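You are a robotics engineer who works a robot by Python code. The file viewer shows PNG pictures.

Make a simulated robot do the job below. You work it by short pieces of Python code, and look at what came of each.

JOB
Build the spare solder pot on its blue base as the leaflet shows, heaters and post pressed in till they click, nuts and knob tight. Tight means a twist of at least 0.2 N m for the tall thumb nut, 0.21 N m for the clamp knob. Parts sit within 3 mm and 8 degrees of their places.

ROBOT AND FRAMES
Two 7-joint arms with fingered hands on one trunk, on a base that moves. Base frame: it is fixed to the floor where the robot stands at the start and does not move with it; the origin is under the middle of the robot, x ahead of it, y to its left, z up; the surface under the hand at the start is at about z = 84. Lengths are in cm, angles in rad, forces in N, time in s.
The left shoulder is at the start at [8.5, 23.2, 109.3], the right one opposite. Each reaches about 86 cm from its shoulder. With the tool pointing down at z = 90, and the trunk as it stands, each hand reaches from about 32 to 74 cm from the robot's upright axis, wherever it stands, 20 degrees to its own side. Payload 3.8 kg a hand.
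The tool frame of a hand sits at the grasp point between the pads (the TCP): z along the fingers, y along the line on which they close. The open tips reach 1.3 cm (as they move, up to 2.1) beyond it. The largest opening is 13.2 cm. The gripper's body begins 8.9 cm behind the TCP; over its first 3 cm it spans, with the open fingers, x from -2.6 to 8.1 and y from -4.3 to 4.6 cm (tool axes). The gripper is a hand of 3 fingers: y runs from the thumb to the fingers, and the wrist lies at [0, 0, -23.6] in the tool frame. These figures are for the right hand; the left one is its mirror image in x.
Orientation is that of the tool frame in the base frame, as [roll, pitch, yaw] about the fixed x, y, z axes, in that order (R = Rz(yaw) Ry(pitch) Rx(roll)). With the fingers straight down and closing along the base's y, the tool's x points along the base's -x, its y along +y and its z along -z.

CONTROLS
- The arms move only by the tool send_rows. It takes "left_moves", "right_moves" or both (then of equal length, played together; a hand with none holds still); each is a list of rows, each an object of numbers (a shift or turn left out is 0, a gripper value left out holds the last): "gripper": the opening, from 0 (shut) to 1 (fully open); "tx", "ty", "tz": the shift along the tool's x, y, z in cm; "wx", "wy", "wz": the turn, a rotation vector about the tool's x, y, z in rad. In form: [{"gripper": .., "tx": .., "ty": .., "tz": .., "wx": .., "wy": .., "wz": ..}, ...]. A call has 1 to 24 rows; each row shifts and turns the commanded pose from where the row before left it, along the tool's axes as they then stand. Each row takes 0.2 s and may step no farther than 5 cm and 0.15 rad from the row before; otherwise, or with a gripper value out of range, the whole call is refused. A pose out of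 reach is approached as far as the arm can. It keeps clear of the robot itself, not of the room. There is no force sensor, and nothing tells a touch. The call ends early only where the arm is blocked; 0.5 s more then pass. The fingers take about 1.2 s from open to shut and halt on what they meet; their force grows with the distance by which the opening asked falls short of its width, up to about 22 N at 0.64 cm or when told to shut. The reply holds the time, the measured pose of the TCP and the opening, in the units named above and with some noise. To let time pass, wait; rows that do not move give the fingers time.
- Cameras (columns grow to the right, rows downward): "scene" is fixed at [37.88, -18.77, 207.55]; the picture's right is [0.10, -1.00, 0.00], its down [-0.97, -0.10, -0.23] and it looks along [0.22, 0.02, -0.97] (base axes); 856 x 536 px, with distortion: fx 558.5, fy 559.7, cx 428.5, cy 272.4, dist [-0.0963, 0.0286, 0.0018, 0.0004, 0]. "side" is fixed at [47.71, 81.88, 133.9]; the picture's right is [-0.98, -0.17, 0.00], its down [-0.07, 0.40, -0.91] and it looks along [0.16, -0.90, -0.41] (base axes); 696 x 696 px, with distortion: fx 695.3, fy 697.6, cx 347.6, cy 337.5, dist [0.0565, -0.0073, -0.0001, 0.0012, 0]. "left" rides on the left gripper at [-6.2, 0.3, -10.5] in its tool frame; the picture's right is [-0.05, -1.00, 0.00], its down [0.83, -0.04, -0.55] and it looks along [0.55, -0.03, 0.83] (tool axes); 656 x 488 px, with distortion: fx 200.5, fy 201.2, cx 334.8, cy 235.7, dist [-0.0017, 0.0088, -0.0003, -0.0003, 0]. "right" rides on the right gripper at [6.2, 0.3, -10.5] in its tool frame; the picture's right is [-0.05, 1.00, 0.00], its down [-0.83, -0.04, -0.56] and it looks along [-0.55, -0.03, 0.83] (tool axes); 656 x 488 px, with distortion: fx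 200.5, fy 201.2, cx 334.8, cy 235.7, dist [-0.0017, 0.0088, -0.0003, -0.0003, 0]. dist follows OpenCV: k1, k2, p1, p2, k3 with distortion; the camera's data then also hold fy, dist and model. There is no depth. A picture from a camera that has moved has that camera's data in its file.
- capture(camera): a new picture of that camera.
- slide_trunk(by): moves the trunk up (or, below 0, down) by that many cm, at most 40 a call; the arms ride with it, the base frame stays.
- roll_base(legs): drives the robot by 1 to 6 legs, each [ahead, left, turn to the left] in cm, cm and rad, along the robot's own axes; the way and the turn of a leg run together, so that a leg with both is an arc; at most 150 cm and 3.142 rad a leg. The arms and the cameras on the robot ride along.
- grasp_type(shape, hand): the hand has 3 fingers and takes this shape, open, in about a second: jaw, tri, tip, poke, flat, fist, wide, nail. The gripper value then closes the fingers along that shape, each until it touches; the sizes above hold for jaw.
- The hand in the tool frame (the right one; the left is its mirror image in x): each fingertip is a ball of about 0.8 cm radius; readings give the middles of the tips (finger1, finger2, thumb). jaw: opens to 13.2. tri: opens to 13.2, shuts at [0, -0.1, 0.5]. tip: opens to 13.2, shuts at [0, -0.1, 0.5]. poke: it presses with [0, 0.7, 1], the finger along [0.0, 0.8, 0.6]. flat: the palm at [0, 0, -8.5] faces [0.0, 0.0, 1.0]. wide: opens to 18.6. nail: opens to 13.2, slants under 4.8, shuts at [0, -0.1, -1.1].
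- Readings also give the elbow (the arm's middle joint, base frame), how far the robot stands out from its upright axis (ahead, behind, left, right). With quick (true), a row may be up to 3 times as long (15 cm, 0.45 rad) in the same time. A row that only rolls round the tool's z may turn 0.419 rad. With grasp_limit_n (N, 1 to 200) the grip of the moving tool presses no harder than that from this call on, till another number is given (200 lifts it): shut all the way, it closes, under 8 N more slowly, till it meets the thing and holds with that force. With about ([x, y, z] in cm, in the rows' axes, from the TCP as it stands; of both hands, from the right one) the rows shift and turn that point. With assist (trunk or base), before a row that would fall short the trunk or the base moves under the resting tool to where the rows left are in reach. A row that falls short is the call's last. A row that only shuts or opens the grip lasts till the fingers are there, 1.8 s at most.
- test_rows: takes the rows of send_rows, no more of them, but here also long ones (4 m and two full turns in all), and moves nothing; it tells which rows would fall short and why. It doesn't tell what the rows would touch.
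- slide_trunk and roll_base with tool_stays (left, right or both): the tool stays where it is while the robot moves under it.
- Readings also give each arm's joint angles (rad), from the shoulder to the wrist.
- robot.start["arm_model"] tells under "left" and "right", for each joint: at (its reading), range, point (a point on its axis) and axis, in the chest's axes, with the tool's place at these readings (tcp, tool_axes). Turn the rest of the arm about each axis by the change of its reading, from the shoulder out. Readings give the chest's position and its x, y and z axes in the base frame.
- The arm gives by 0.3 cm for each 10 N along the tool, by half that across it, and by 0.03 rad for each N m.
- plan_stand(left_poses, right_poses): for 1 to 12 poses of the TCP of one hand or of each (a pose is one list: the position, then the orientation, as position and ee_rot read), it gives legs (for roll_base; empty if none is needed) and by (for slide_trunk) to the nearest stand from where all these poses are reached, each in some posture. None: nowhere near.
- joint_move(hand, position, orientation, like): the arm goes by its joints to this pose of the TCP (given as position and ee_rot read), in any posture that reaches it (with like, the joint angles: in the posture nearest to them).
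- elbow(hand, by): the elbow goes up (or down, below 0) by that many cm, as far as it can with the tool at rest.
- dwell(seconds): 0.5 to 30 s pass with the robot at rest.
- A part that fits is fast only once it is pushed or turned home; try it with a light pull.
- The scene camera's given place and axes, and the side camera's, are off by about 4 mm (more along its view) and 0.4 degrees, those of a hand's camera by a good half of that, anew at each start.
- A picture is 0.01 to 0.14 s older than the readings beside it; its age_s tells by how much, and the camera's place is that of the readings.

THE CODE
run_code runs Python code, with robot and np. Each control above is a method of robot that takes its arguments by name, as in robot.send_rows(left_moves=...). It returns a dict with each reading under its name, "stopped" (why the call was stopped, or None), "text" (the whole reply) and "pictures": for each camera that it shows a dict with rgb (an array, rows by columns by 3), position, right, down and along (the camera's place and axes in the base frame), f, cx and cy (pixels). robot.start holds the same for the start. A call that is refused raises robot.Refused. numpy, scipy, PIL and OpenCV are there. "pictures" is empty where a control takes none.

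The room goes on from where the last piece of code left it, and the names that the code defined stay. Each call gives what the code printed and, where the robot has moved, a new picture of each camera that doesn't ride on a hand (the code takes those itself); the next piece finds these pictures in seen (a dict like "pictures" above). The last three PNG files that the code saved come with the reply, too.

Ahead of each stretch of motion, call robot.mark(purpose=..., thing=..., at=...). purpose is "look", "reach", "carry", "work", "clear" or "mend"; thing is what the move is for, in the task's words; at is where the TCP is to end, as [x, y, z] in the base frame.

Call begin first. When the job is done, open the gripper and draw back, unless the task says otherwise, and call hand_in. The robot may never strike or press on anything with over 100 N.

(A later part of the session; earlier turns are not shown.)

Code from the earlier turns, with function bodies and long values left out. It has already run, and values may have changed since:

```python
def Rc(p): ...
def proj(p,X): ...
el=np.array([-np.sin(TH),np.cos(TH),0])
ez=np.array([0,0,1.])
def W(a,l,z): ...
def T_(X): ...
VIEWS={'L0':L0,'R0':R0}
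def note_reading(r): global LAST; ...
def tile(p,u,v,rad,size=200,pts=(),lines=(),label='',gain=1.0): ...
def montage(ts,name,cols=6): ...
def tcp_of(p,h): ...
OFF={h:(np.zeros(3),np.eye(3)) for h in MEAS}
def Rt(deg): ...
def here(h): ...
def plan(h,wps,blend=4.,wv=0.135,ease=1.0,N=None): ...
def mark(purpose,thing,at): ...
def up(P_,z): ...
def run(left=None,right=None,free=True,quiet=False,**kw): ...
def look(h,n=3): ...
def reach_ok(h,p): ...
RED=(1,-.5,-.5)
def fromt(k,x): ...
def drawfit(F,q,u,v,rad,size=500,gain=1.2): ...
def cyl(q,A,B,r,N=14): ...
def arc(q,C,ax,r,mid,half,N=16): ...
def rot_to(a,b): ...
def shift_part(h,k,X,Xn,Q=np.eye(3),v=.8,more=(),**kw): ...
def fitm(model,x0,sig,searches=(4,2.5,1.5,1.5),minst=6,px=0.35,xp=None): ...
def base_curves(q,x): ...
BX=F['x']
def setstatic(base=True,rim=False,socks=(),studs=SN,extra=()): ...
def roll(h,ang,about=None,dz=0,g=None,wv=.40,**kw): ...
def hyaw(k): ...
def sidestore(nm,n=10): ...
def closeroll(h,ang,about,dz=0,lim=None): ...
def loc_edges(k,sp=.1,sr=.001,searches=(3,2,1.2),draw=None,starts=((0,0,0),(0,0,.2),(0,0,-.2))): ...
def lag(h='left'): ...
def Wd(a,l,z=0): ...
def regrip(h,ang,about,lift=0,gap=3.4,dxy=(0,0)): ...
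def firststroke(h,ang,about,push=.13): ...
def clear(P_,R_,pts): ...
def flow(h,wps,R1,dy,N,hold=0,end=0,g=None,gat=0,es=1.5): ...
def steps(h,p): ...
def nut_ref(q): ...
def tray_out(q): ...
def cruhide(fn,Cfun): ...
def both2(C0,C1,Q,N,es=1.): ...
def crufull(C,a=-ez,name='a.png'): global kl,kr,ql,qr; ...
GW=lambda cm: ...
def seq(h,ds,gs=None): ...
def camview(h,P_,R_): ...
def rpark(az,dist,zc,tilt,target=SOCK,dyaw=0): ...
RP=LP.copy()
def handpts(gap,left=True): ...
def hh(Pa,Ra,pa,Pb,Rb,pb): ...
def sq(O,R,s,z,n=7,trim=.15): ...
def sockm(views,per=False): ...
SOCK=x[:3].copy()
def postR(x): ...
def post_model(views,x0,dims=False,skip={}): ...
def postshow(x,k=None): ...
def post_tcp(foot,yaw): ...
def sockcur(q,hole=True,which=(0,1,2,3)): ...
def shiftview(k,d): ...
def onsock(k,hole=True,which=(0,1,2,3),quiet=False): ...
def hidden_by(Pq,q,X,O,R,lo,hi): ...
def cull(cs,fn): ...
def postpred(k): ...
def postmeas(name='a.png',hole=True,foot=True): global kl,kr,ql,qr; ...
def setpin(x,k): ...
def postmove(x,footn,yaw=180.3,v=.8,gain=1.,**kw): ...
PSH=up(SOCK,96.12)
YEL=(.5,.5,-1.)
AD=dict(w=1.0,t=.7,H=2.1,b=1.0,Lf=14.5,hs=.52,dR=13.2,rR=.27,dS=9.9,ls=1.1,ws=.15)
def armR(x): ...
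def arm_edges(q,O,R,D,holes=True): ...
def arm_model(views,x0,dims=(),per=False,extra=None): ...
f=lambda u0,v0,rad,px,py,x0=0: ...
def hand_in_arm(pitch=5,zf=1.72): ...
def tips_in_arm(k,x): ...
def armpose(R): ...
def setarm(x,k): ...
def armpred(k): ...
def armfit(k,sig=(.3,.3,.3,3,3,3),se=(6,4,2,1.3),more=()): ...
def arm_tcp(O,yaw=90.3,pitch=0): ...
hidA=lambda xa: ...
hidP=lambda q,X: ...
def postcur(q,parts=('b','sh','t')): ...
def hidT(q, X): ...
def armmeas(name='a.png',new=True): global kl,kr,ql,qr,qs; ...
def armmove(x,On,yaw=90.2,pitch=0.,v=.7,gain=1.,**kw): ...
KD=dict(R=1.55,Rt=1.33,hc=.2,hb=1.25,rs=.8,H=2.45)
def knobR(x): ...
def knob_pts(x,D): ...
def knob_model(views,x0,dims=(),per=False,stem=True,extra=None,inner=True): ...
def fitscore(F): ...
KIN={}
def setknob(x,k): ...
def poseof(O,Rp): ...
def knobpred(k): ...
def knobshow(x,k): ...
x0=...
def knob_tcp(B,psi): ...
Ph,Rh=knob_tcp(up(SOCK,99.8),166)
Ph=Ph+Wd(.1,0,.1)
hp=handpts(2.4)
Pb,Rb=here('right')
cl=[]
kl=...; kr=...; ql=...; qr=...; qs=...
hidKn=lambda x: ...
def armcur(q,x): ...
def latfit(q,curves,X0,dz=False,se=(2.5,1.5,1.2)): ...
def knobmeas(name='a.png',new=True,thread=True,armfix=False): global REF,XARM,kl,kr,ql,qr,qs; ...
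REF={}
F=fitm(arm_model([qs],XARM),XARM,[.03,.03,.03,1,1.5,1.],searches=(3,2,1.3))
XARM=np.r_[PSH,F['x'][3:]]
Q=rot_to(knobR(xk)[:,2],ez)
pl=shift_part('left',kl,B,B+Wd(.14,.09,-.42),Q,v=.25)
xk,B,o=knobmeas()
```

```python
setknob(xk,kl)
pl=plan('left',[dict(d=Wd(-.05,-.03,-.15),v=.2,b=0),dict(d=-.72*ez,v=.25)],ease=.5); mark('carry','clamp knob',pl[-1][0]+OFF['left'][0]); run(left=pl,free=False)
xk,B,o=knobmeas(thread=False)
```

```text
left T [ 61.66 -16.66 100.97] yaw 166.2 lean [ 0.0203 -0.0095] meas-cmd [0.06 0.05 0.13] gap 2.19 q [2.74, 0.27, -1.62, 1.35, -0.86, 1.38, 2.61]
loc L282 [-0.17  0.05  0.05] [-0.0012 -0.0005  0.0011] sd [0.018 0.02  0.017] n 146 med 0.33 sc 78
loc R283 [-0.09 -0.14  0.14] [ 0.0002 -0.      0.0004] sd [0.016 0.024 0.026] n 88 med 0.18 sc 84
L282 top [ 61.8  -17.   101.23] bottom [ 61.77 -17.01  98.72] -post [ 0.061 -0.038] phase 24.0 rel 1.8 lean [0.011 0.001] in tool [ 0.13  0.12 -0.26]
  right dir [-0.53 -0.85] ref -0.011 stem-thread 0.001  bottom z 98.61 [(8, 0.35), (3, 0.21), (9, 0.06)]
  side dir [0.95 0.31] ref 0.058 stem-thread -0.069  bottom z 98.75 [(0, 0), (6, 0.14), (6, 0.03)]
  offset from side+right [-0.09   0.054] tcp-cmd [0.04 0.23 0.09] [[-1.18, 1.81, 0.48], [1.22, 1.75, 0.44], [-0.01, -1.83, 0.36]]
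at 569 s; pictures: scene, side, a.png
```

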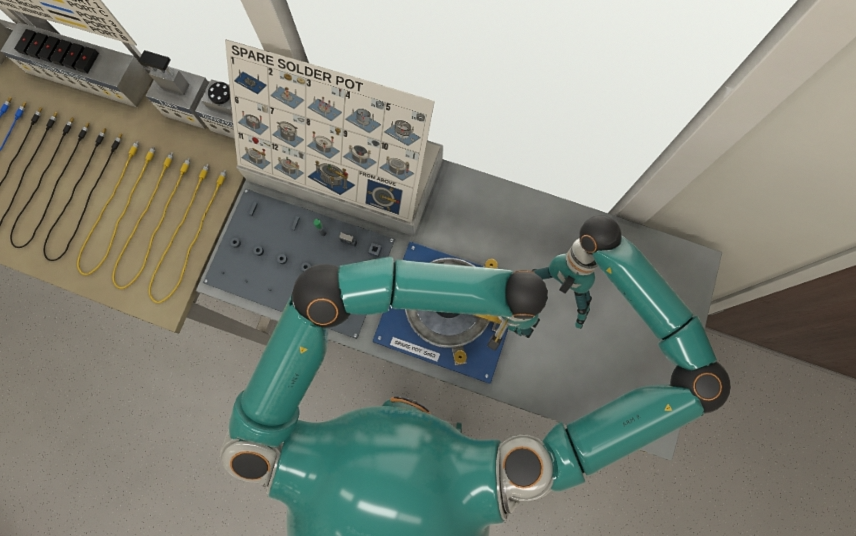

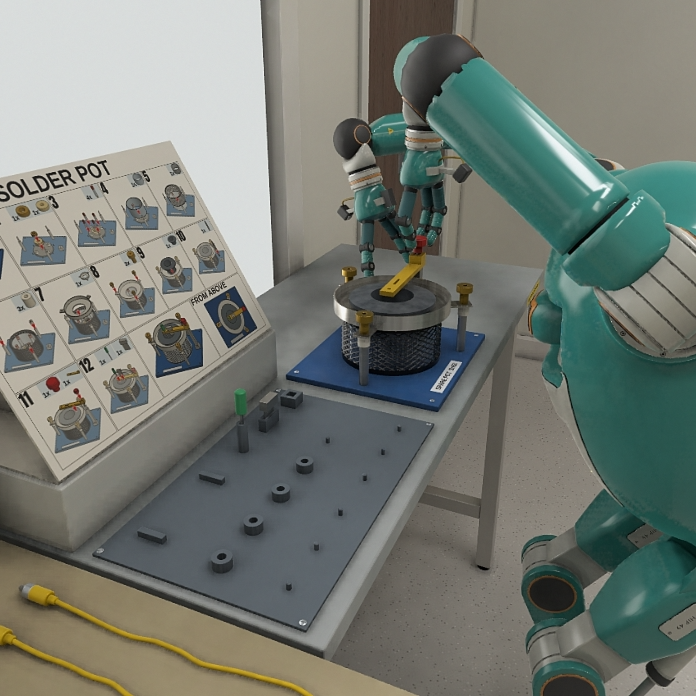

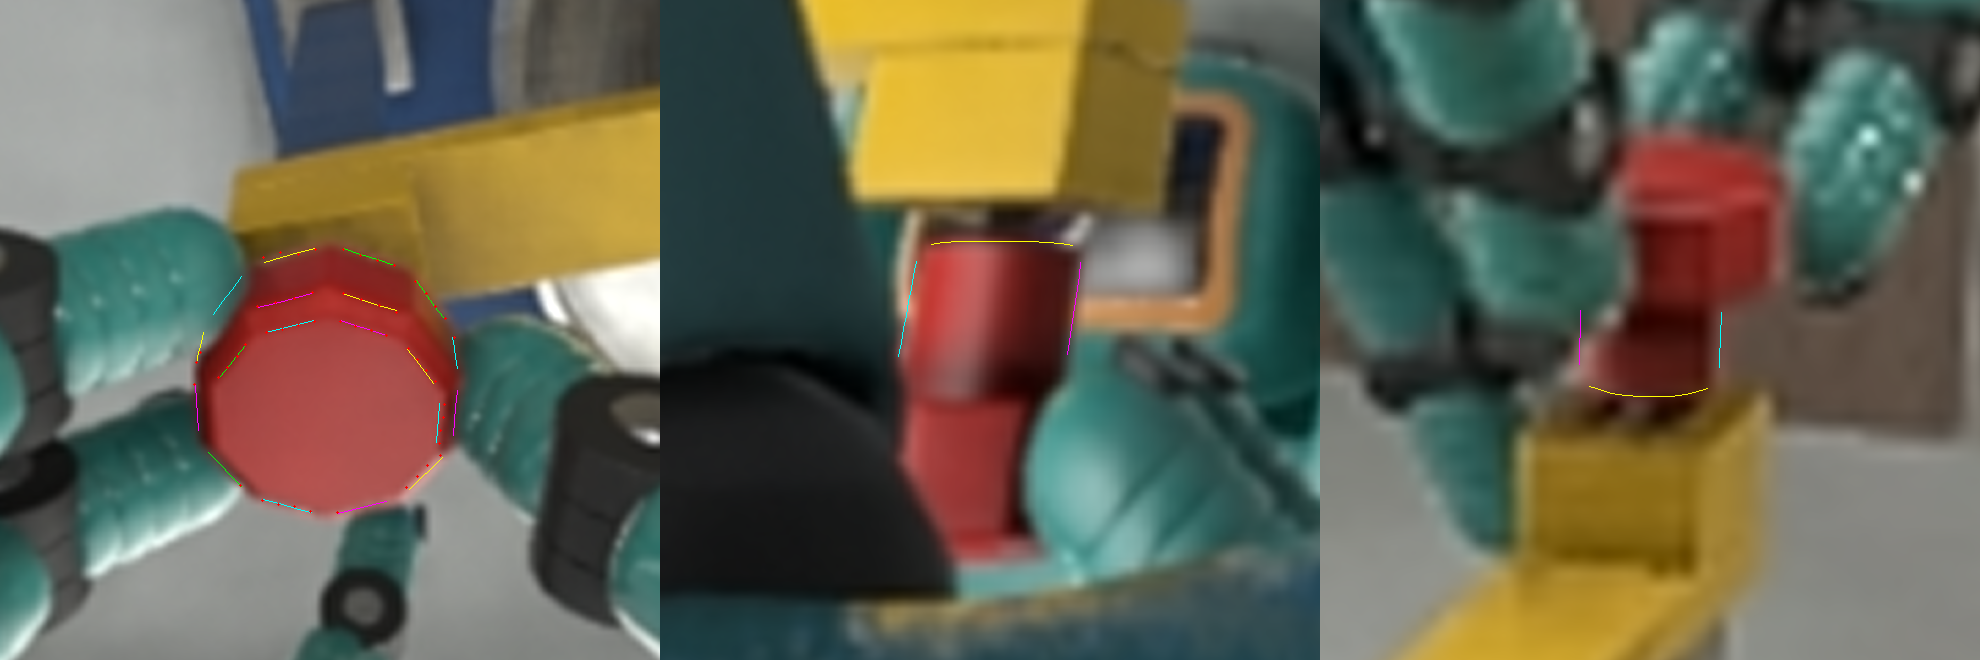

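```python
def knobgap(q):
    B0=up(SOCK,98.26+KG[0]); 
    Fs,e=latfit(q,[(q,arc(q,B0,-ez,KD['rs'],0,1.0,14),dict(nomask=True,minst=8,w=(0,-1,-1) if KG[0]<.15 else RED))],SOCK,True,se=(2.,1.5,1.2))
    E=arm_edges(q,XARM[:3],armR(XARM),AD); cs=[(q,E[n][0],dict(nomask=True,minst=8,w=YEL)) for n in('bt-1','be-1')]
    Fb,e=latfit(q,cs,SOCK,True,se=(2.,1.5,1.2)); return round(float(KG[0]+Fs['x'][1]-Fb['x'][1]),3),Fs['cur']+Fb['cur']
KG=[.4]; print('gap',knobgap(qr)[0])
def knobstate(name='a.png',dz=0.,rel=None):
    global kl,ql,kr,qr,xk
    kl,ql=look('left',6); kr,qr=look('right',8); qr=loc_edges(kr,starts=((0,0,0),))
    g,cur=knobgap(qr); KG[0]=max(g,0)
    X0=up(SOCK,98.26+KG[0]+KD['H']); x0=knobpred(kl); x0=np.r_[X0,x0[3],0,0]; best=None
    for dp in(0,12,24):
        x1=x0.copy(); x1[3]+=dp
        F=fitm(knob_model([ql],x1),x1,[.3,.3,.08,12,1e-3,1e-3],searches=(5,3)); F=fitm(knob_model([ql],F['x']),F['x'],[.3,.3,.08,12,1e-3,1e-3],searches=(2,1.3),xp=np.r_[X0,F['x'][3],0,0])
        if best is None or fitscore(F)>fitscore(best): best=F
    F=best; xk=F['x']; setknob(xk,kl); t=np.array(LAST['left_fingertips'])
    print('  GAP %.3f'%g,'phase %.1f rel %.1f'%(xk[3]%36,(xk[3]-hyaw(kl)+18)%36-18),'hand yaw %.1f'%hyaw(kl),'in tool',np.round(KIN['O'],2),'fingers %.2f'%(t[0,1]-t[1,1]),t.tolist(),'tcp-cmd',np.round(T_(tcp_of(VIEWS[kl],'left')[0]-here('left')[0]),2),LAST["left joints allow a turn about the tool's z of"])
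    ims=[drawfit(F,ql,*proj(ql,xk[:3]),55,440,1.15),tile(qr,*proj(qr,up(SOCK,98.8)),36,440,lines=[proj(qr,c[1]) for c in cur],gain=1.3)]
    if name: montage(ims,name)
    return ims
AB=(.11,.11)
mark('work','clamp knob: screw down',here('left')[0])
firststroke('left',5.7,AB,push=.13); KG[0]=.33
knobstate()
```

```text
gap 0.365
left T [ 61.67 -16.87 100.8 ] yaw -160.5 lean [ 0.0162 -0.0116] meas-cmd [ 0.12 -0.09  0.09] gap 2.12 q [2.38, 0.19, -1.1, 1.34, -1.35, 1.77, -2.9]
loc R285 [-0.09 -0.13  0.14] [0.0002 0.     0.0006] sd [0.016 0.024 0.025] n 89 med 0.15 sc 85
  GAP 0.308 phase 25.1 rel 5.6 hand yaw -160.5 in tool [ 0.09  0.07 -0.27] fingers 0.06 [[-1.18, 1.81, 0.48], [1.22, 1.75, 0.44], [0.0, -2.01, 0.38]] tcp-cmd [0.1  0.09 0.05] [0.0, -6.283]
at 572 s; pictures: scene, side, a.png
```

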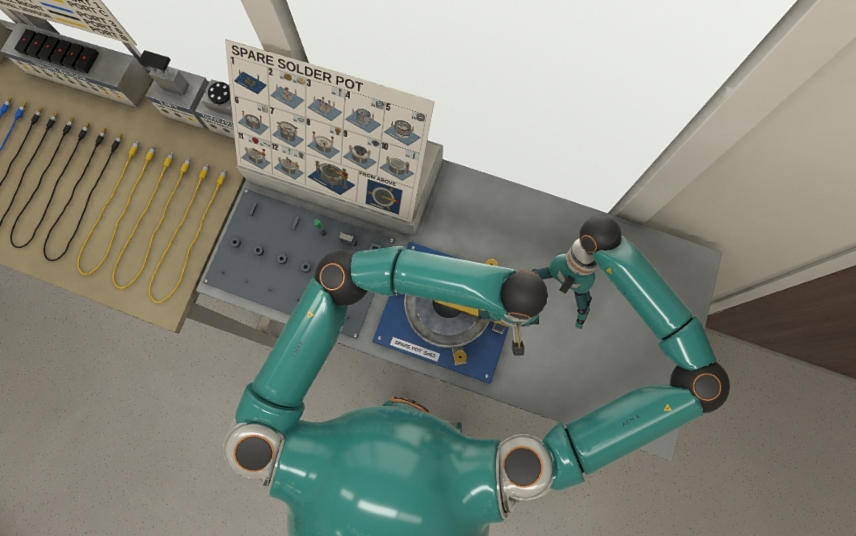

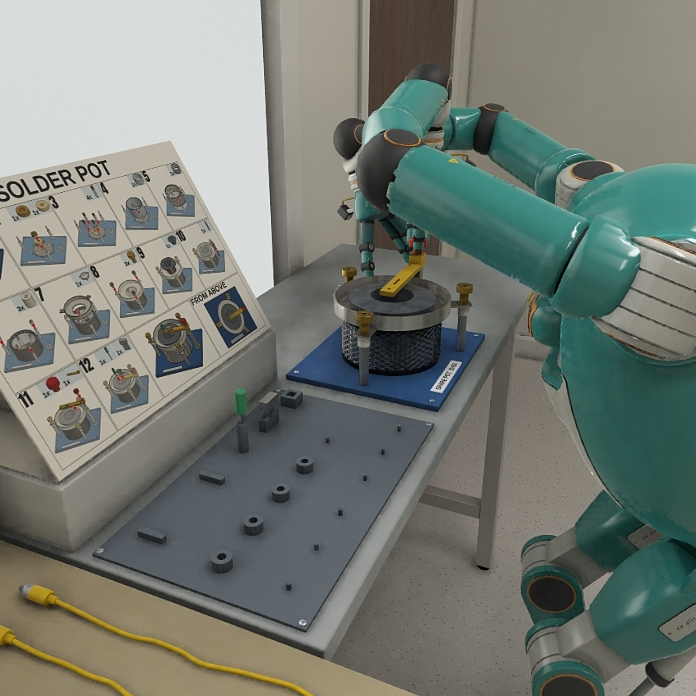

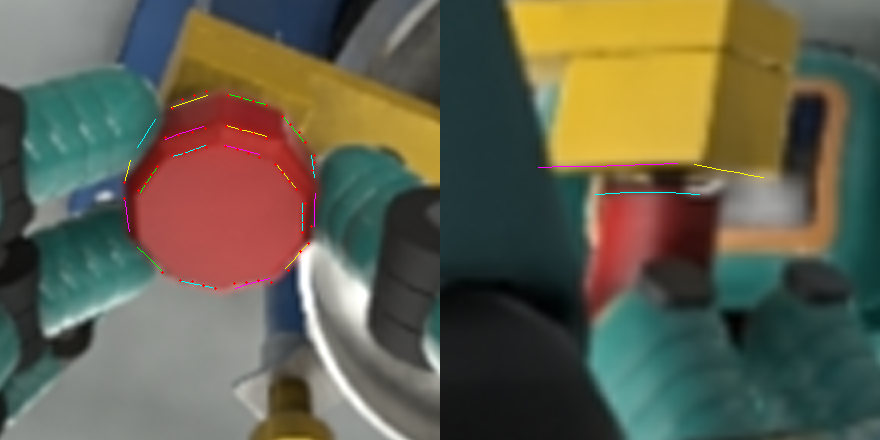

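```python
def knob_regrip(lift=0.):
    rel=(xk[3]-hyaw(kl)+18)%36-18; room=-LAST["left joints allow a turn about the tool's z of"][1]-.25
    n=int((np.degrees(room)-rel)//36); ang=np.radians(min(n,9)*36+rel)
    mark('work','clamp knob: regrip for the next turn',here('left')[0]+[0,0,lift])
    return regrip('left',ang,AB,lift=lift,gap=3.9)
knob_regrip(); a=knobstate(None)
if np.linalg.norm(KIN['O'][:2]-AB)<.25 and not LAST['stopped']:
    mark('work','clamp knob: screw down',here('left')[0])
    closeroll('left',min(5.7,LAST["left joints allow a turn about the tool's z of"][0]-.03),AB,dz=.09,lim=22); KG[0]-=.09
    a+=knobstate(None)
montage(a,'a.png',4)
```

```text
left T [ 61.78 -16.78 100.75] yaw 169.5 lean [ 0.0196 -0.0075] meas-cmd [ 0.19 -0.06  0.04] gap 3.84 q [2.77, 0.27, -1.66, 1.34, -0.82, 1.35, 2.64]
loc R287 [-0.1  -0.13  0.14] [ 0.0001 -0.      0.0008] sd [0.016 0.024 0.025] n 89 med 0.18 sc 83
  GAP 0.301 phase 22.1 rel -3.4 hand yaw 169.5 in tool [ 0.04  0.12 -0.35] fingers 0.17 [[-1.27, 2.82, 0.48], [1.21, 2.65, 0.55], [-0.01, -2.93, 0.51]] tcp-cmd [0.16 0.12 0.  ] [5.76, -0.524]
left T [ 61.81 -16.7  100.7 ] yaw -157.8 lean [ 0.0233 -0.0096] meas-cmd [0.27 0.09 0.08] gap 2.25 q [2.33, 0.17, -1.06, 1.35, -1.41, 1.79, -2.84]
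loc R289 [-0.1  -0.14  0.15] [ 0.0002 -0.0001  0.0007] sd [0.016 0.024 0.025] n 87 med 0.15 sc 86
  GAP 0.217 phase 23.2 rel 1.1 hand yaw -157.8 in tool [ 0.1   0.15 -0.28] fingers 0.03 [[-1.19, 1.81, 0.51], [1.2, 1.78, 0.5], [0.06, -1.96, 0.3]] tcp-cmd [0.24 0.27 0.04] [0.175, -6.109]
at 581 s; pictures: scene, side, a.png
```

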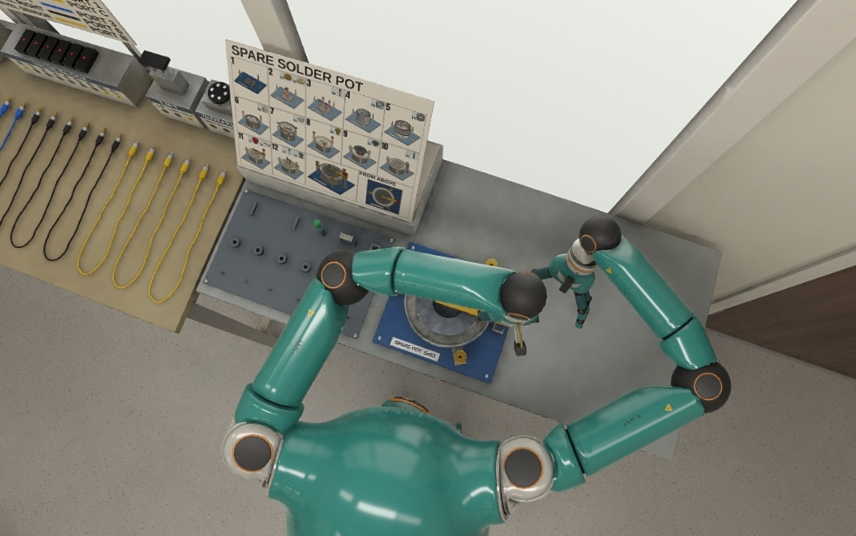

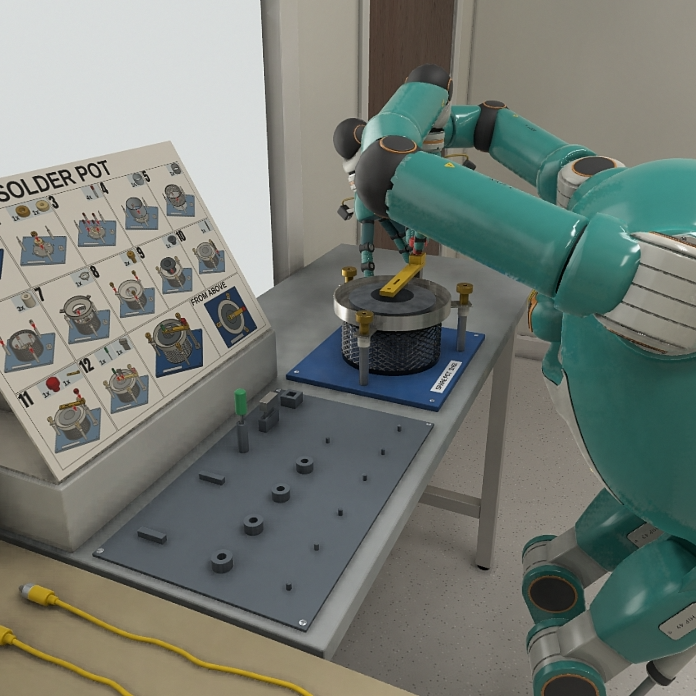

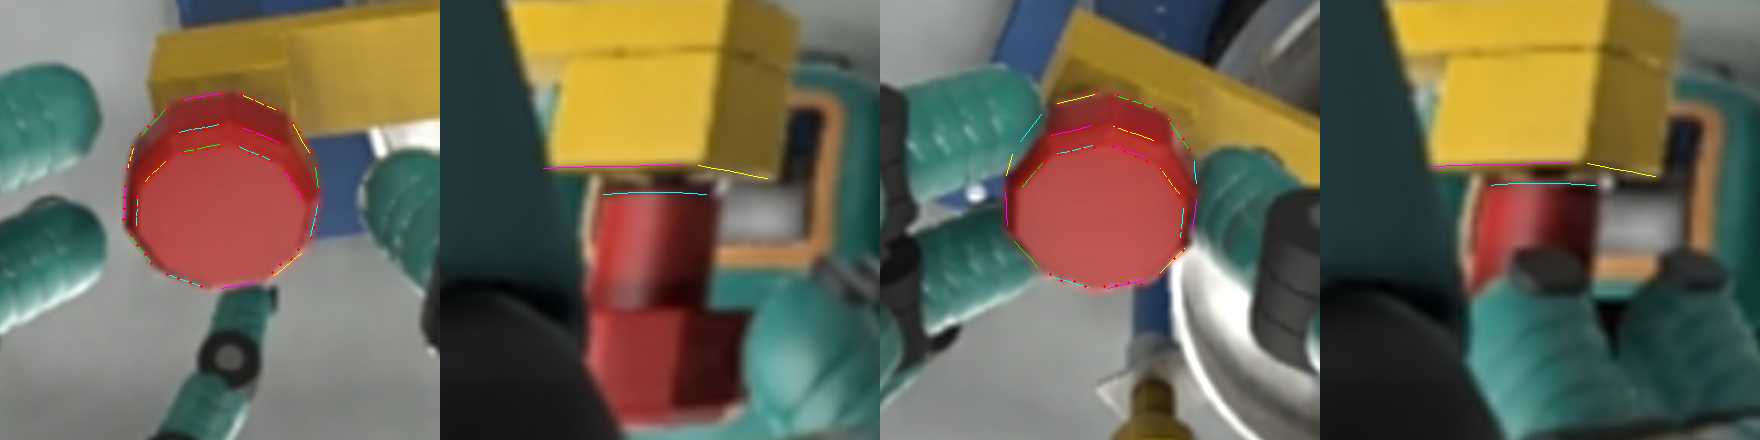

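```python
knob_regrip(); a=knobstate(None)
if np.linalg.norm(KIN['O'][:2]-AB)<.25 and not LAST['stopped']:
    mark('work','clamp knob: screw down',here('left')[0])
    closeroll('left',min(5.7,LAST["left joints allow a turn about the tool's z of"][0]-.03),AB,dz=.09,lim=22); KG[0]-=.09
    a+=knobstate(None)
montage(a,'a.png',4)
```

```text
left T [ 61.79 -16.82 100.76] yaw 167.9 lean [ 0.0224 -0.0086] meas-cmd [ 0.18 -0.1   0.14] gap 3.94 q [2.75, 0.27, -1.62, 1.35, -0.85, 1.38, 2.64]
loc R291 [-0.11 -0.13  0.14] [0.0002 0.     0.0007] sd [0.015 0.024 0.025] n 88 med 0.15 sc 84
  GAP 0.225 phase 20.5 rel -3.4 hand yaw 167.9 in tool [ 0.14  0.09 -0.29] fingers 0.06 [[-1.26, 2.79, 0.54], [1.21, 2.73, 0.56], [-0.01, -2.87, 0.41]] tcp-cmd [0.16 0.09 0.1 ] [5.76, -0.524]
left T [ 61.8  -16.89 100.51] yaw -159.1 lean [ 0.0164 -0.0073] meas-cmd [ 0.26 -0.1  -0.03] gap 2.16 q [2.33, 0.17, -1.06, 1.34, -1.41, 1.8, -2.87]
loc R293 [-0.1  -0.13  0.14] [0.0002 0.0001 0.0006] sd [0.016 0.024 0.026] n 83 med 0.16 sc 80
  GAP 0.108 phase 20.0 rel -1.0 hand yaw -159.1 in tool [ 0.06  0.11 -0.31] fingers 0.11 [[-1.17, 1.8, 0.58], [1.22, 1.69, 0.49], [-0.01, -1.92, 0.43]] tcp-cmd [ 0.23  0.09 -0.06] [0.0, -6.283]
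at 590 s; pictures: scene, side, a.png
```

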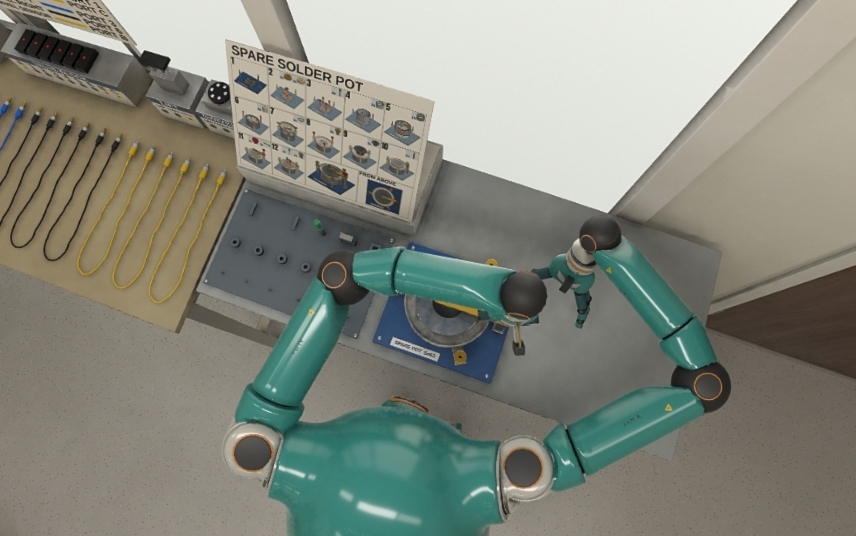

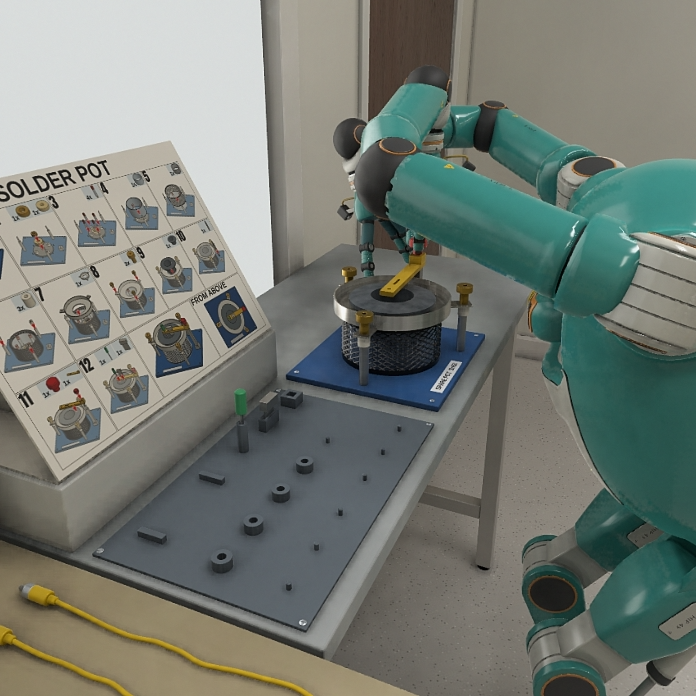

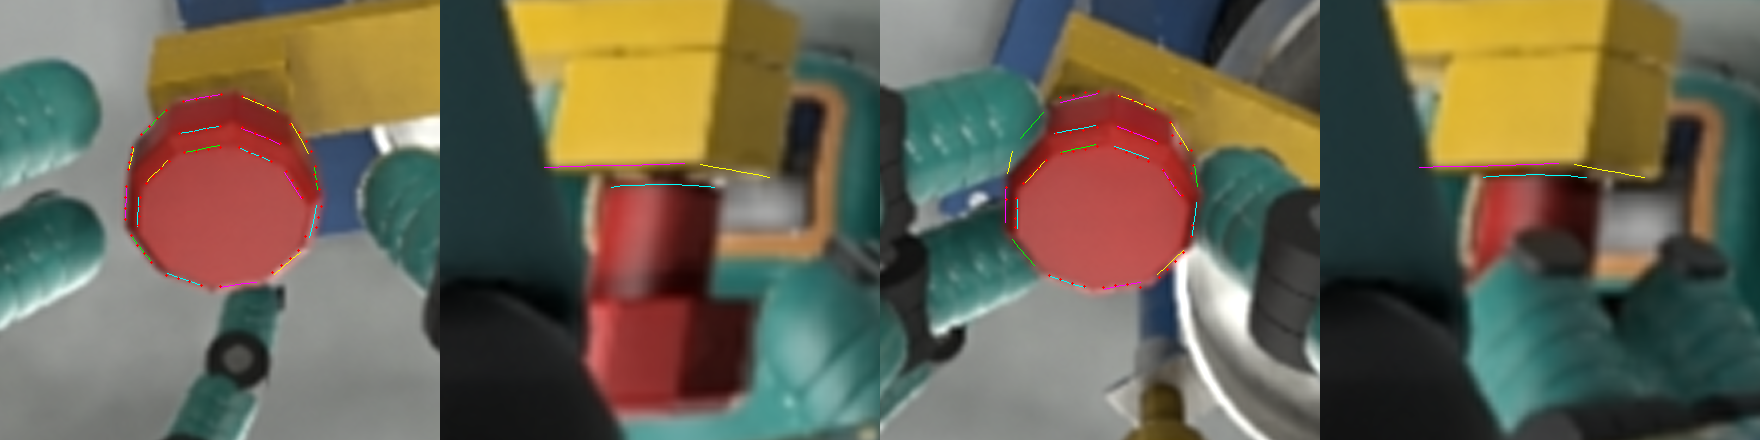

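```python
knob_regrip(); a=knobstate(None)
if np.linalg.norm(KIN['O'][:2]-AB)<.25 and not LAST['stopped']:
    mark('work','clamp knob: screw down',here('left')[0])
    closeroll('left',4.2,AB,dz=.065,lim=200); KG[0]-=.065
    a+=knobstate(None); print(lag())
montage(a,'a.png',4)
```

```text
left T [ 61.64 -16.77 100.5 ] yaw 164.1 lean [ 0.0214 -0.0064] meas-cmd [ 0.03 -0.05 -0.03] gap 3.9 q [2.76, 0.27, -1.65, 1.35, -0.83, 1.36, 2.56]
loc R295 [-0.07 -0.12  0.16] [ 0.0001 -0.0002  0.0007] sd [0.016 0.024 0.024] n 91 med 0.16 sc 88
  GAP -0.013 phase 18.5 rel -1.5 hand yaw 164.1 in tool [ 0.16  0.14 -0.34] fingers 0.01 [[-1.23, 2.75, 0.51], [1.17, 2.74, 0.64], [-0.05, -2.89, 0.4]] tcp-cmd [ 0.    0.13 -0.06] [5.76, -0.524]
left T [ 61.59 -17.02 100.45] yaw -77.0 lean [ 0.0136 -0.0102] meas-cmd [-0.02 -0.03 -0.02] gap 2.09 q [2.4, 0.2, -1.15, 1.34, -1.32, 1.72, -1.45]
loc R297 [-0.1  -0.13  0.15] [ 0.0002 -0.0001  0.0009] sd [0.016 0.024 0.024] n 88 med 0.16 sc 84
  GAP -0.033 phase 29.6 rel -1.4 hand yaw -77.0 in tool [ 0.01  0.08 -0.51] fingers 0.06 [[-1.25, 1.75, 0.42], [1.2, 1.69, 0.48], [0.04, -1.84, 0.44]] tcp-cmd [-0.04  0.15 -0.06] [1.571, -4.712]
(array([-0.08, -0.09,  0.18]), array([ 0.0048,  0.0029, -0.0124]))
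at 599 s; pictures: scene, side, a.png
```

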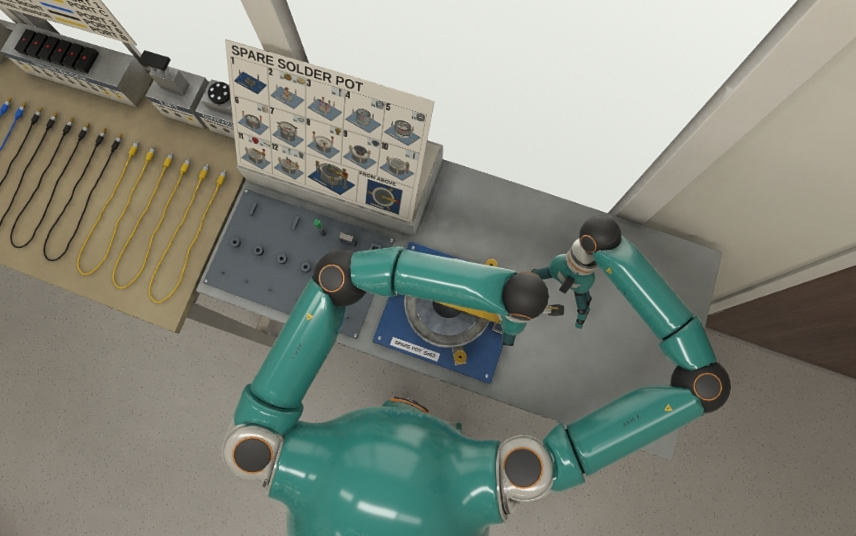

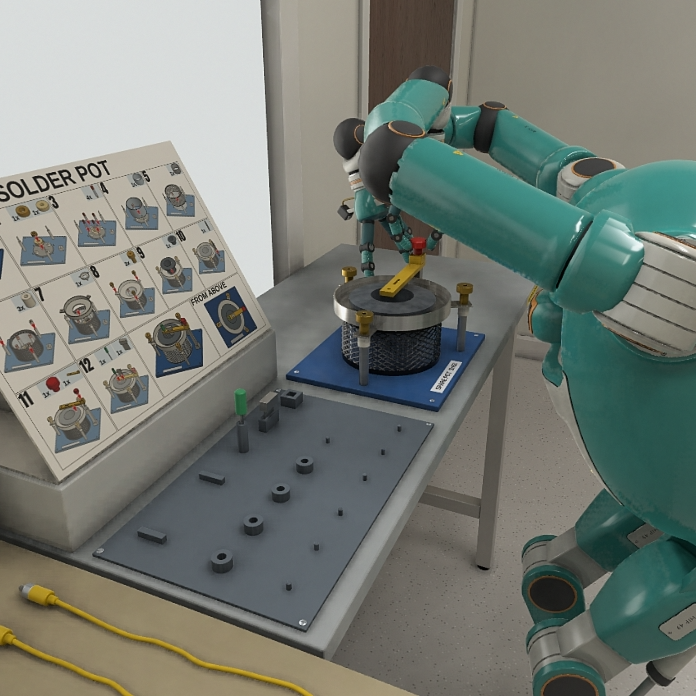

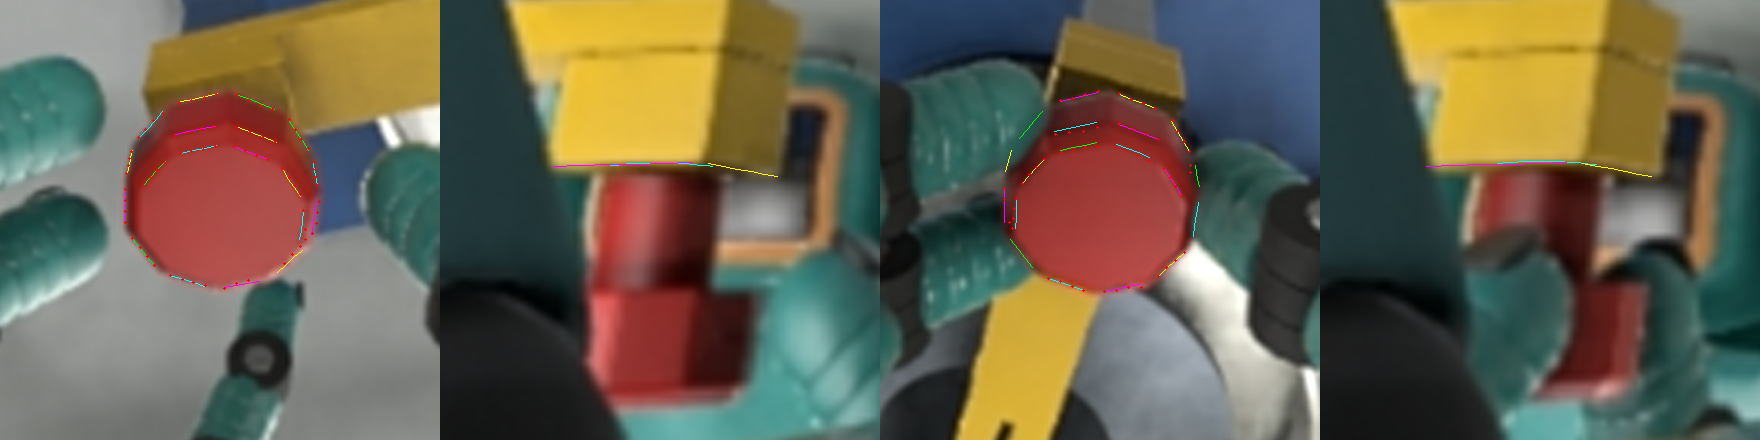

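```python
KG[0]=0.02
_kg=knobgap
def knobgap(q): return 0.,[]
roll('left',1.45,about=AB,dz=.02,wv=.36); a=knobstate(None); print(lag()); montage(a,'a.png',4)
```

```text
left T [ 61.65 -16.87 100.51] yaw -160.2 lean [ 0.0161 -0.0111] meas-cmd [ 0.1  -0.09  0.06] gap 2.08 q [2.33, 0.17, -1.07, 1.35, -1.4, 1.79, -2.88]
loc R299 [-0.09 -0.12  0.14] [0.0002 0.0001 0.001 ] sd [0.016 0.024 0.025] n 87 med 0.15 sc 84
  GAP 0.000 phase 19.6 rel -0.2 hand yaw -160.2 in tool [ 0.21  0.09 -0.26] fingers 0.06 [[-1.25, 1.75, 0.42], [1.2, 1.69, 0.48], [0.04, -1.84, 0.44]] tcp-cmd [0.08 0.1  0.03] [0.0, -6.283]
(array([ 0.05, -0.  ,  0.2 ]), array([ 0.0014,  0.0043, -0.0112]))
at 600 s; pictures: scene, side, a.png
```

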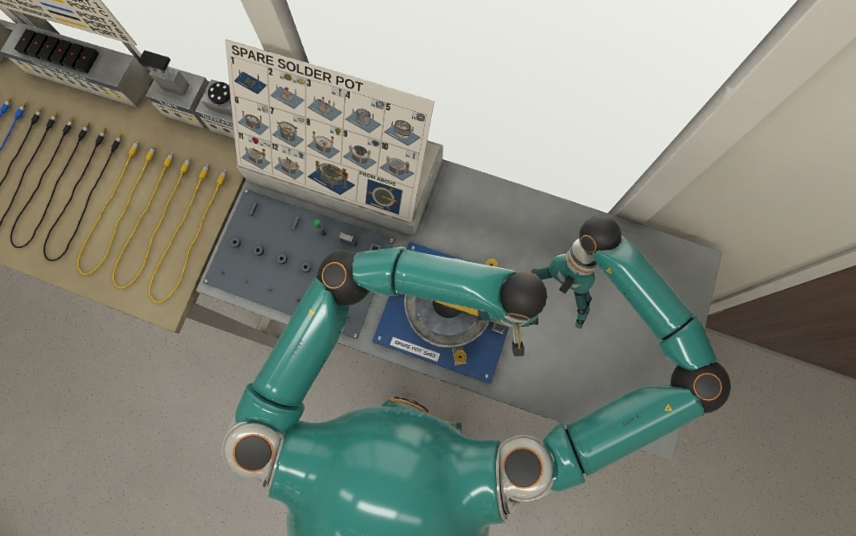

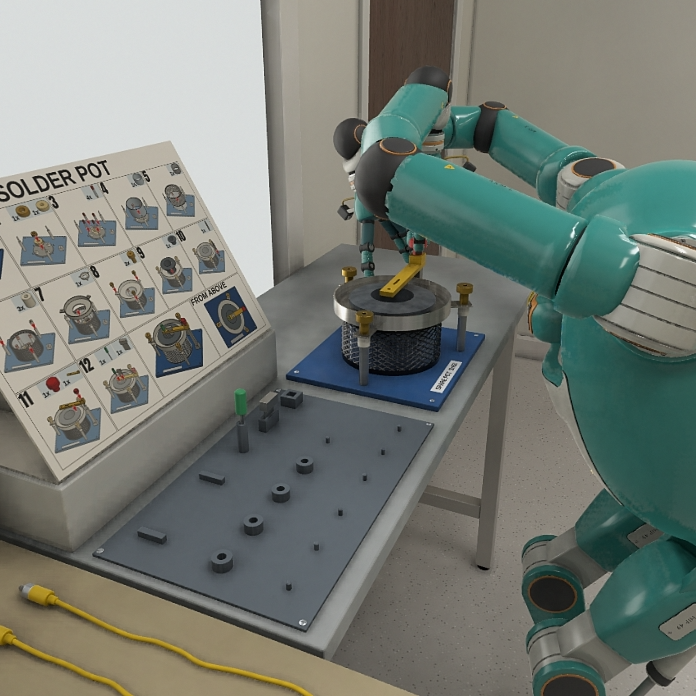

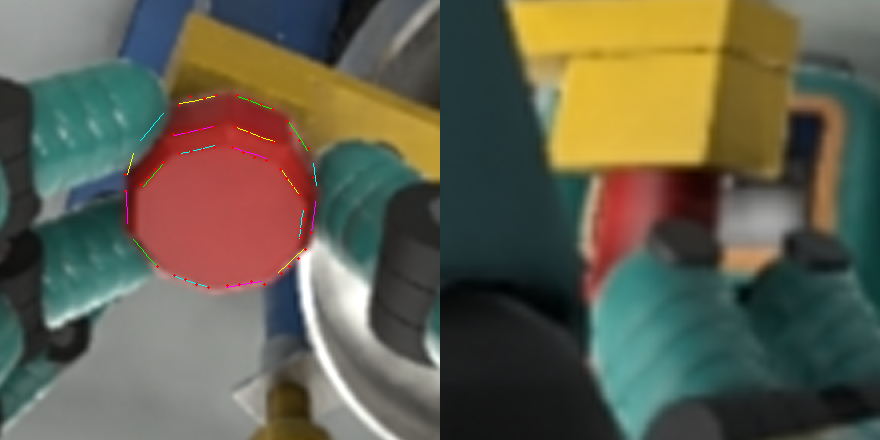

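```python
knob_regrip(); ims=knobstate(None)[:1]
mark('work','clamp knob: tighten',here('left')[0])
closeroll('left',np.radians(80),AB,dz=.02,lim=200); ims+=knobstate(None)[:1]; print(lag())
def fd(): t=np.array(LAST['left_fingertips']); return t[0,1]-t[1,1]
def relnow(): return (xk[3]-hyaw(kl)+18)%36-18
for i in range(4):
    if fd()>.25 or abs(relnow())>5: break
    roll('left',np.radians(44),about=AB,wv=.3); ims+=knobstate(None)[:1]; print(lag())
montage(ims,'a.png',4)
```

```text
left T [ 61.86 -16.89 100.29] yaw 164.3 lean [ 0.0181 -0.0117] meas-cmd [ 0.25 -0.18 -0.16] gap 3.83 q [2.73, 0.27, -1.62, 1.36, -0.87, 1.37, 2.58]
loc R301 [-0.11 -0.14  0.15] [0.0002 0.0001 0.0005] sd [0.016 0.024 0.026] n 84 med 0.17 sc 82
  GAP 0.000 phase 17.9 rel -2.4 hand yaw 164.3 in tool [ 0.09  0.14 -0.42] fingers 0.04 [[-1.21, 2.73, 0.52], [1.19, 2.69, 0.63], [-0.01, -2.77, 0.34]] tcp-cmd [ 0.22  0.01 -0.19] [5.76, -0.524]
left T [ 61.83 -16.9  100.36] yaw 83.8 lean [ 0.019  -0.0166] meas-cmd [ 0.02 -0.15 -0.07] gap 2.26 q [2.57, 0.26, -1.41, 1.35, -1.08, 1.52, 1.28]
loc R303 [-0.07 -0.01  0.37] [-0.      0.0003 -0.0005] sd [0.015 0.024 0.024] n 91 med 0.15 sc 84
  GAP 0.000 phase 10.5 rel -1.3 hand yaw 83.8 in tool [ 0.04  0.13 -0.53] fingers -0.06 [[-1.2, 1.77, 0.44], [1.14, 1.83, 0.42], [-0.1, -1.86, 0.32]] tcp-cmd [-0.    0.04 -0.11] [4.363, -1.92]
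(array([ 0.05, -0.11,  0.11]), array([ 0.0008,  0.0024, -0.009 ]))
left T [ 61.86 -16.95 100.36] yaw 39.6 lean [ 0.0189 -0.0099] meas-cmd [ 0.02 -0.08 -0.08] gap 2.25 q [2.5, 0.24, -1.32, 1.34, -1.17, 1.59, 0.54]
loc R305 [-0.05 -0.01  0.35] [-0.0001  0.0005 -0.0002] sd [0.015 0.024 0.025] n 89 med 0.17 sc 79
  GAP 0.000 phase 3.8 rel 0.2 hand yaw 39.6 in tool [ 0.03  0.11 -0.54] fingers -0.06 [[-1.2, 1.77, 0.44], [1.14, 1.83, 0.42], [-0.1, -1.86, 0.32]] tcp-cmd [-0.01  0.1  -0.11] [3.491, -2.793]
(array([-0.01, -0.11,  0.1 ]), array([ 0.007 ,  0.0018, -0.0122]))
left T [ 61.8  -17.17 100.36] yaw -4.0 lean [ 0.0121 -0.0154] meas-cmd [ 0.01 -0.21 -0.08] gap 2.25 q [2.44, 0.22, -1.24, 1.34, -1.24, 1.65, -0.2]
loc R307 [-0.06 -0.    0.36] [-0.0001  0.0006 -0.0005] sd [0.015 0.024 0.026] n 89 med 0.14 sc 82
  GAP 0.000 phase 32.2 rel 0.1 hand yaw -4.0 in tool [ 0.04  0.09 -0.55] fingers -0.06 [[-1.2, 1.77, 0.44], [1.14, 1.83, 0.42], [-0.1, -1.86, 0.32]] tcp-cmd [-0.02 -0.02 -0.11] [2.793, -3.491]
(array([-0.03, -0.04,  0.02]), array([ 0.0009,  0.0067, -0.0066]))
left T [ 61.66 -17.08 100.35] yaw -48.1 lean [ 0.0175 -0.0127] meas-cmd [-0.02 -0.07 -0.08] gap 2.23 q [2.4, 0.2, -1.17, 1.34, -1.31, 1.7, -0.95]
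loc R309 [-0.07 -0.01  0.36] [-0.      0.0004 -0.0005] sd [0.015 0.024 0.025] n 88 med 0.16 sc 81
  GAP 0.000 phase 27.6 rel 3.6 hand yaw -48.1 in tool [ 0.02  0.07 -0.57] fingers -0.11 [[-1.15, 1.72, 0.52], [1.14, 1.83, 0.42], [0.03, -1.92, 0.41]] tcp-cmd [-0.05  0.11 -0.12] [2.094, -4.363]
(array([-0.07, -0.05,  0.07]), array([ 0.0031, -0.0001, -0.0066]))
left T [ 61.56 -16.85 100.25] yaw -91.3 lean [ 0.0134 -0.0125] meas-cmd [-0.01  0.11 -0.18] gap 2.19 q [2.36, 0.19, -1.12, 1.35, -1.36, 1.75, -1.69]
loc R311 [ 0.05 -0.08  0.27] [0.     0.0005 0.0001] sd [0.015 0.025 0.024] n 92 med 0.17 sc 82
  GAP 0.000 phase 35.0 rel -17.7 hand yaw -91.3 in tool [-0.19  0.05 -0.53] fingers 0.09 [[-1.23, 1.76, 0.53], [1.19, 1.67, 0.53], [-0.01, -2.03, 0.44]] tcp-cmd [-0.04  0.29 -0.21] [1.222, -5.061]
(array([-0.07,  0.23, -0.07]), array([0.0052, 0.0021, 0.0056]))
at 612 s; pictures: scene, side, a.png
```

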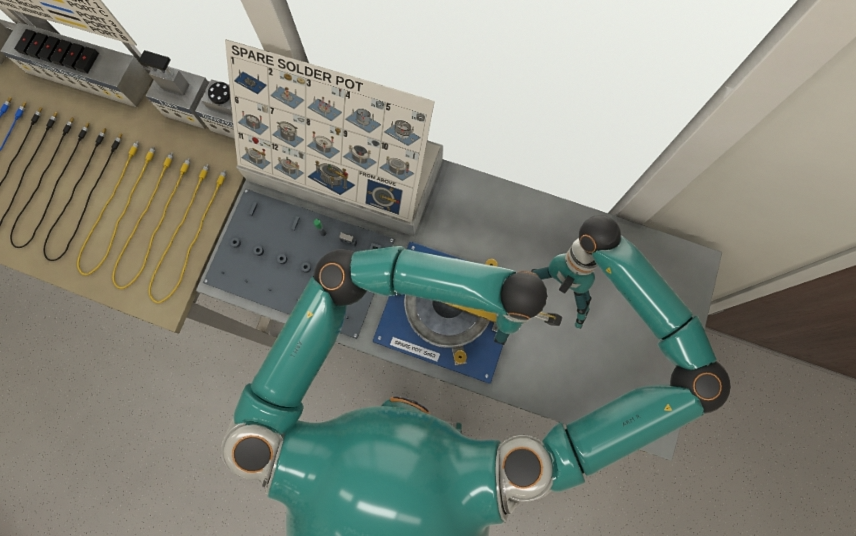

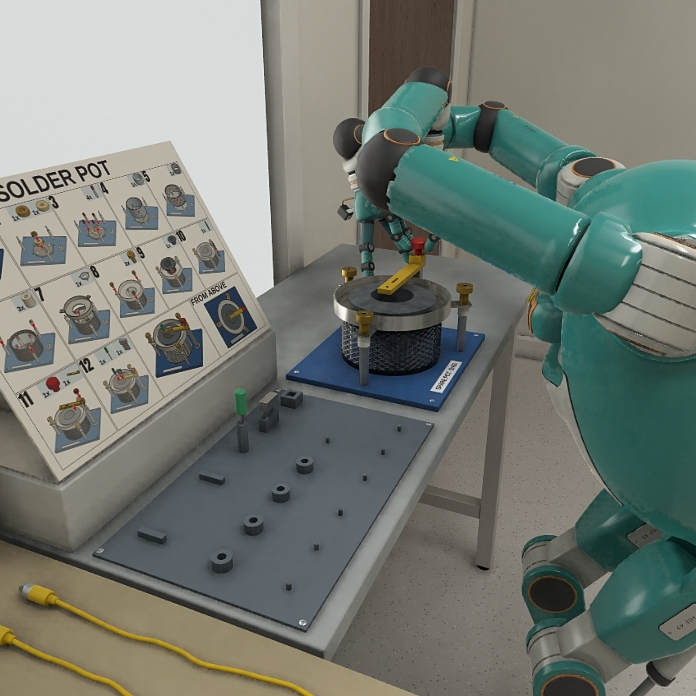

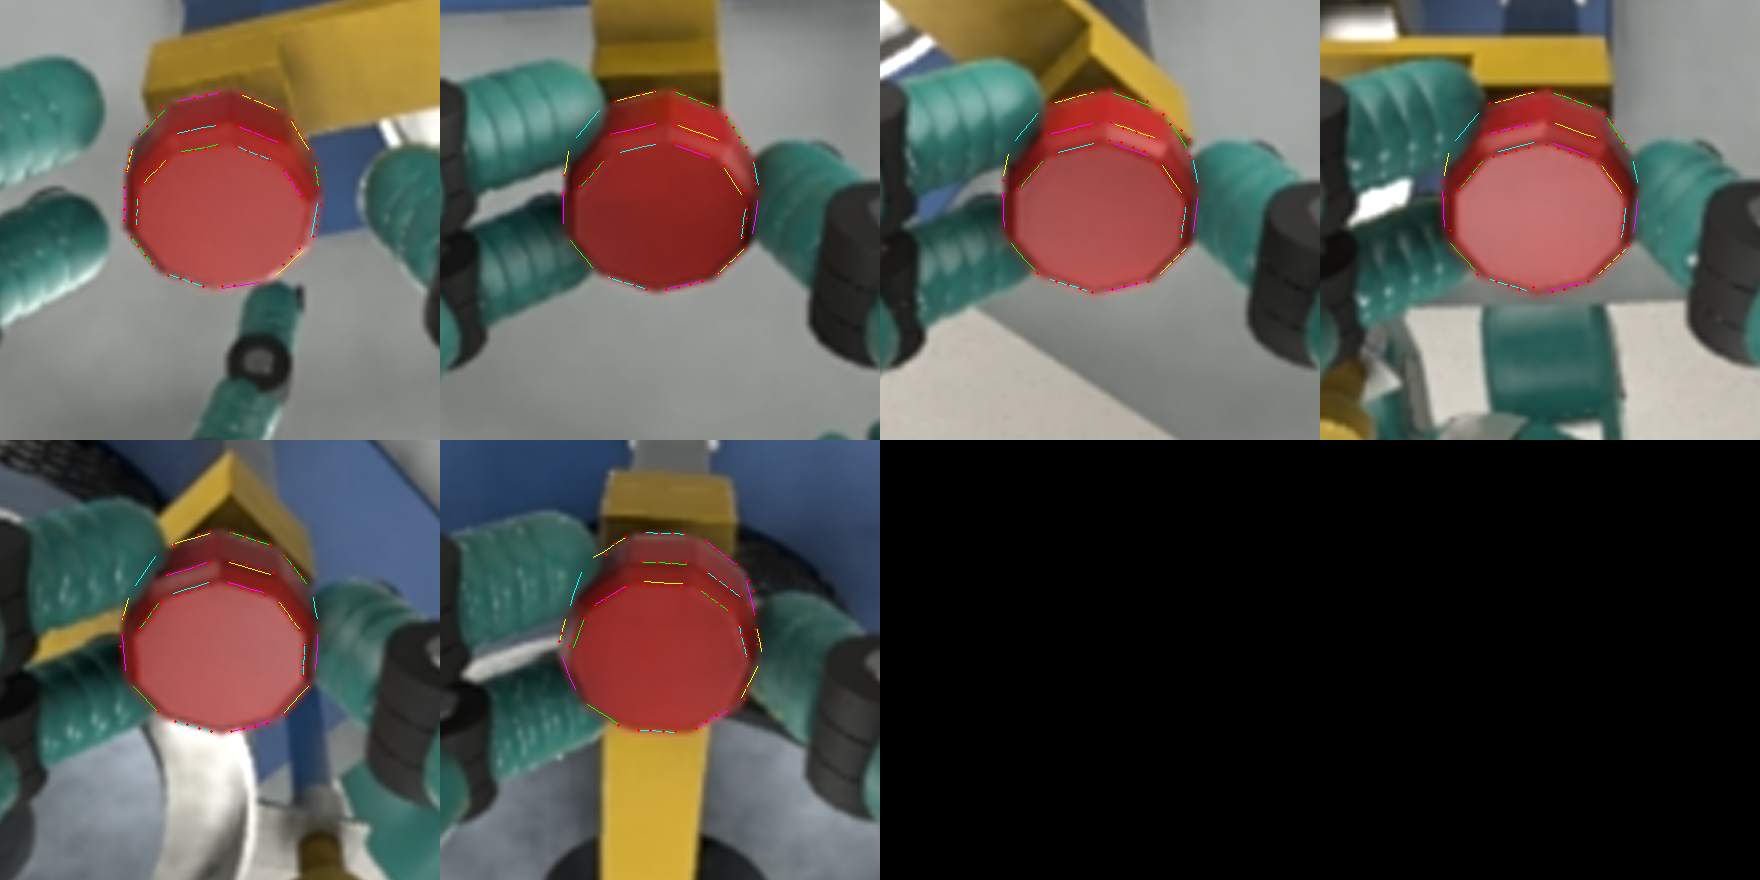

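```python
def armyaw(name='a.png',x0=None):
    global qs
    qs=sidestore('army',12); x0=XARM if x0 is None else x0; best=None
    for dy in(-3,-1.5,0,1.5):
        x1=x0.copy(); x1[3]+=dy
        F=fitm(arm_model([qs],x1),x1,[.04,.04,.04,2,1,1.],searches=(3,2,1.3),xp=np.r_[x0[:3],x1[3:]])
        if best is None or fitscore(F)>fitscore(best): best=F
    F=best; x=F['x']; print('side: arm',np.round(T_(x[:3]-PSH),2),np.round(x[3:],2),'round hole',np.round(T_(x[:3]+armR(x)@[AD['dR'],0,AD['t']]),2))
    return F,x
F,x=armyaw()
setstatic(False,False,[],[],[lambda q:cull(cull(cull(cull(base_curves(q,BX)[:4]+sockcur(q,False),hidP),hidT)+tray_out(q)+nut_ref(q),hidA(x)),hidKn(xk))])
ql=loc_edges(kl); F2=fitm(arm_model([ql],x,extra=hidKn(xk)),x,[.04,.04,.04,2,.5,.5],searches=(3,2,1.3)); print('left',np.round(T_(F2['x'][:3]-PSH),2),np.round(F2['x'][3:],2))
montage([drawfit(F,qs,402,277,38,800,1.2),drawfit(F2,ql,335,300,110,800,1.1)],'a.png')
```

```text
side: arm [ 0.01  0.01 -0.02] [88.6  -0.11  0.23] round hole [62.06 -3.54 96.88]
loc L310 [-0.12  0.09 -0.1 ] [-0.0011 -0.0006  0.0001] sd [0.025 0.026 0.018] n 132 med 0.37 sc 66
left [ 0.02 -0.01  0.03] [88.49 -0.4   0.2 ]
at 612 s; pictures: a.png
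```

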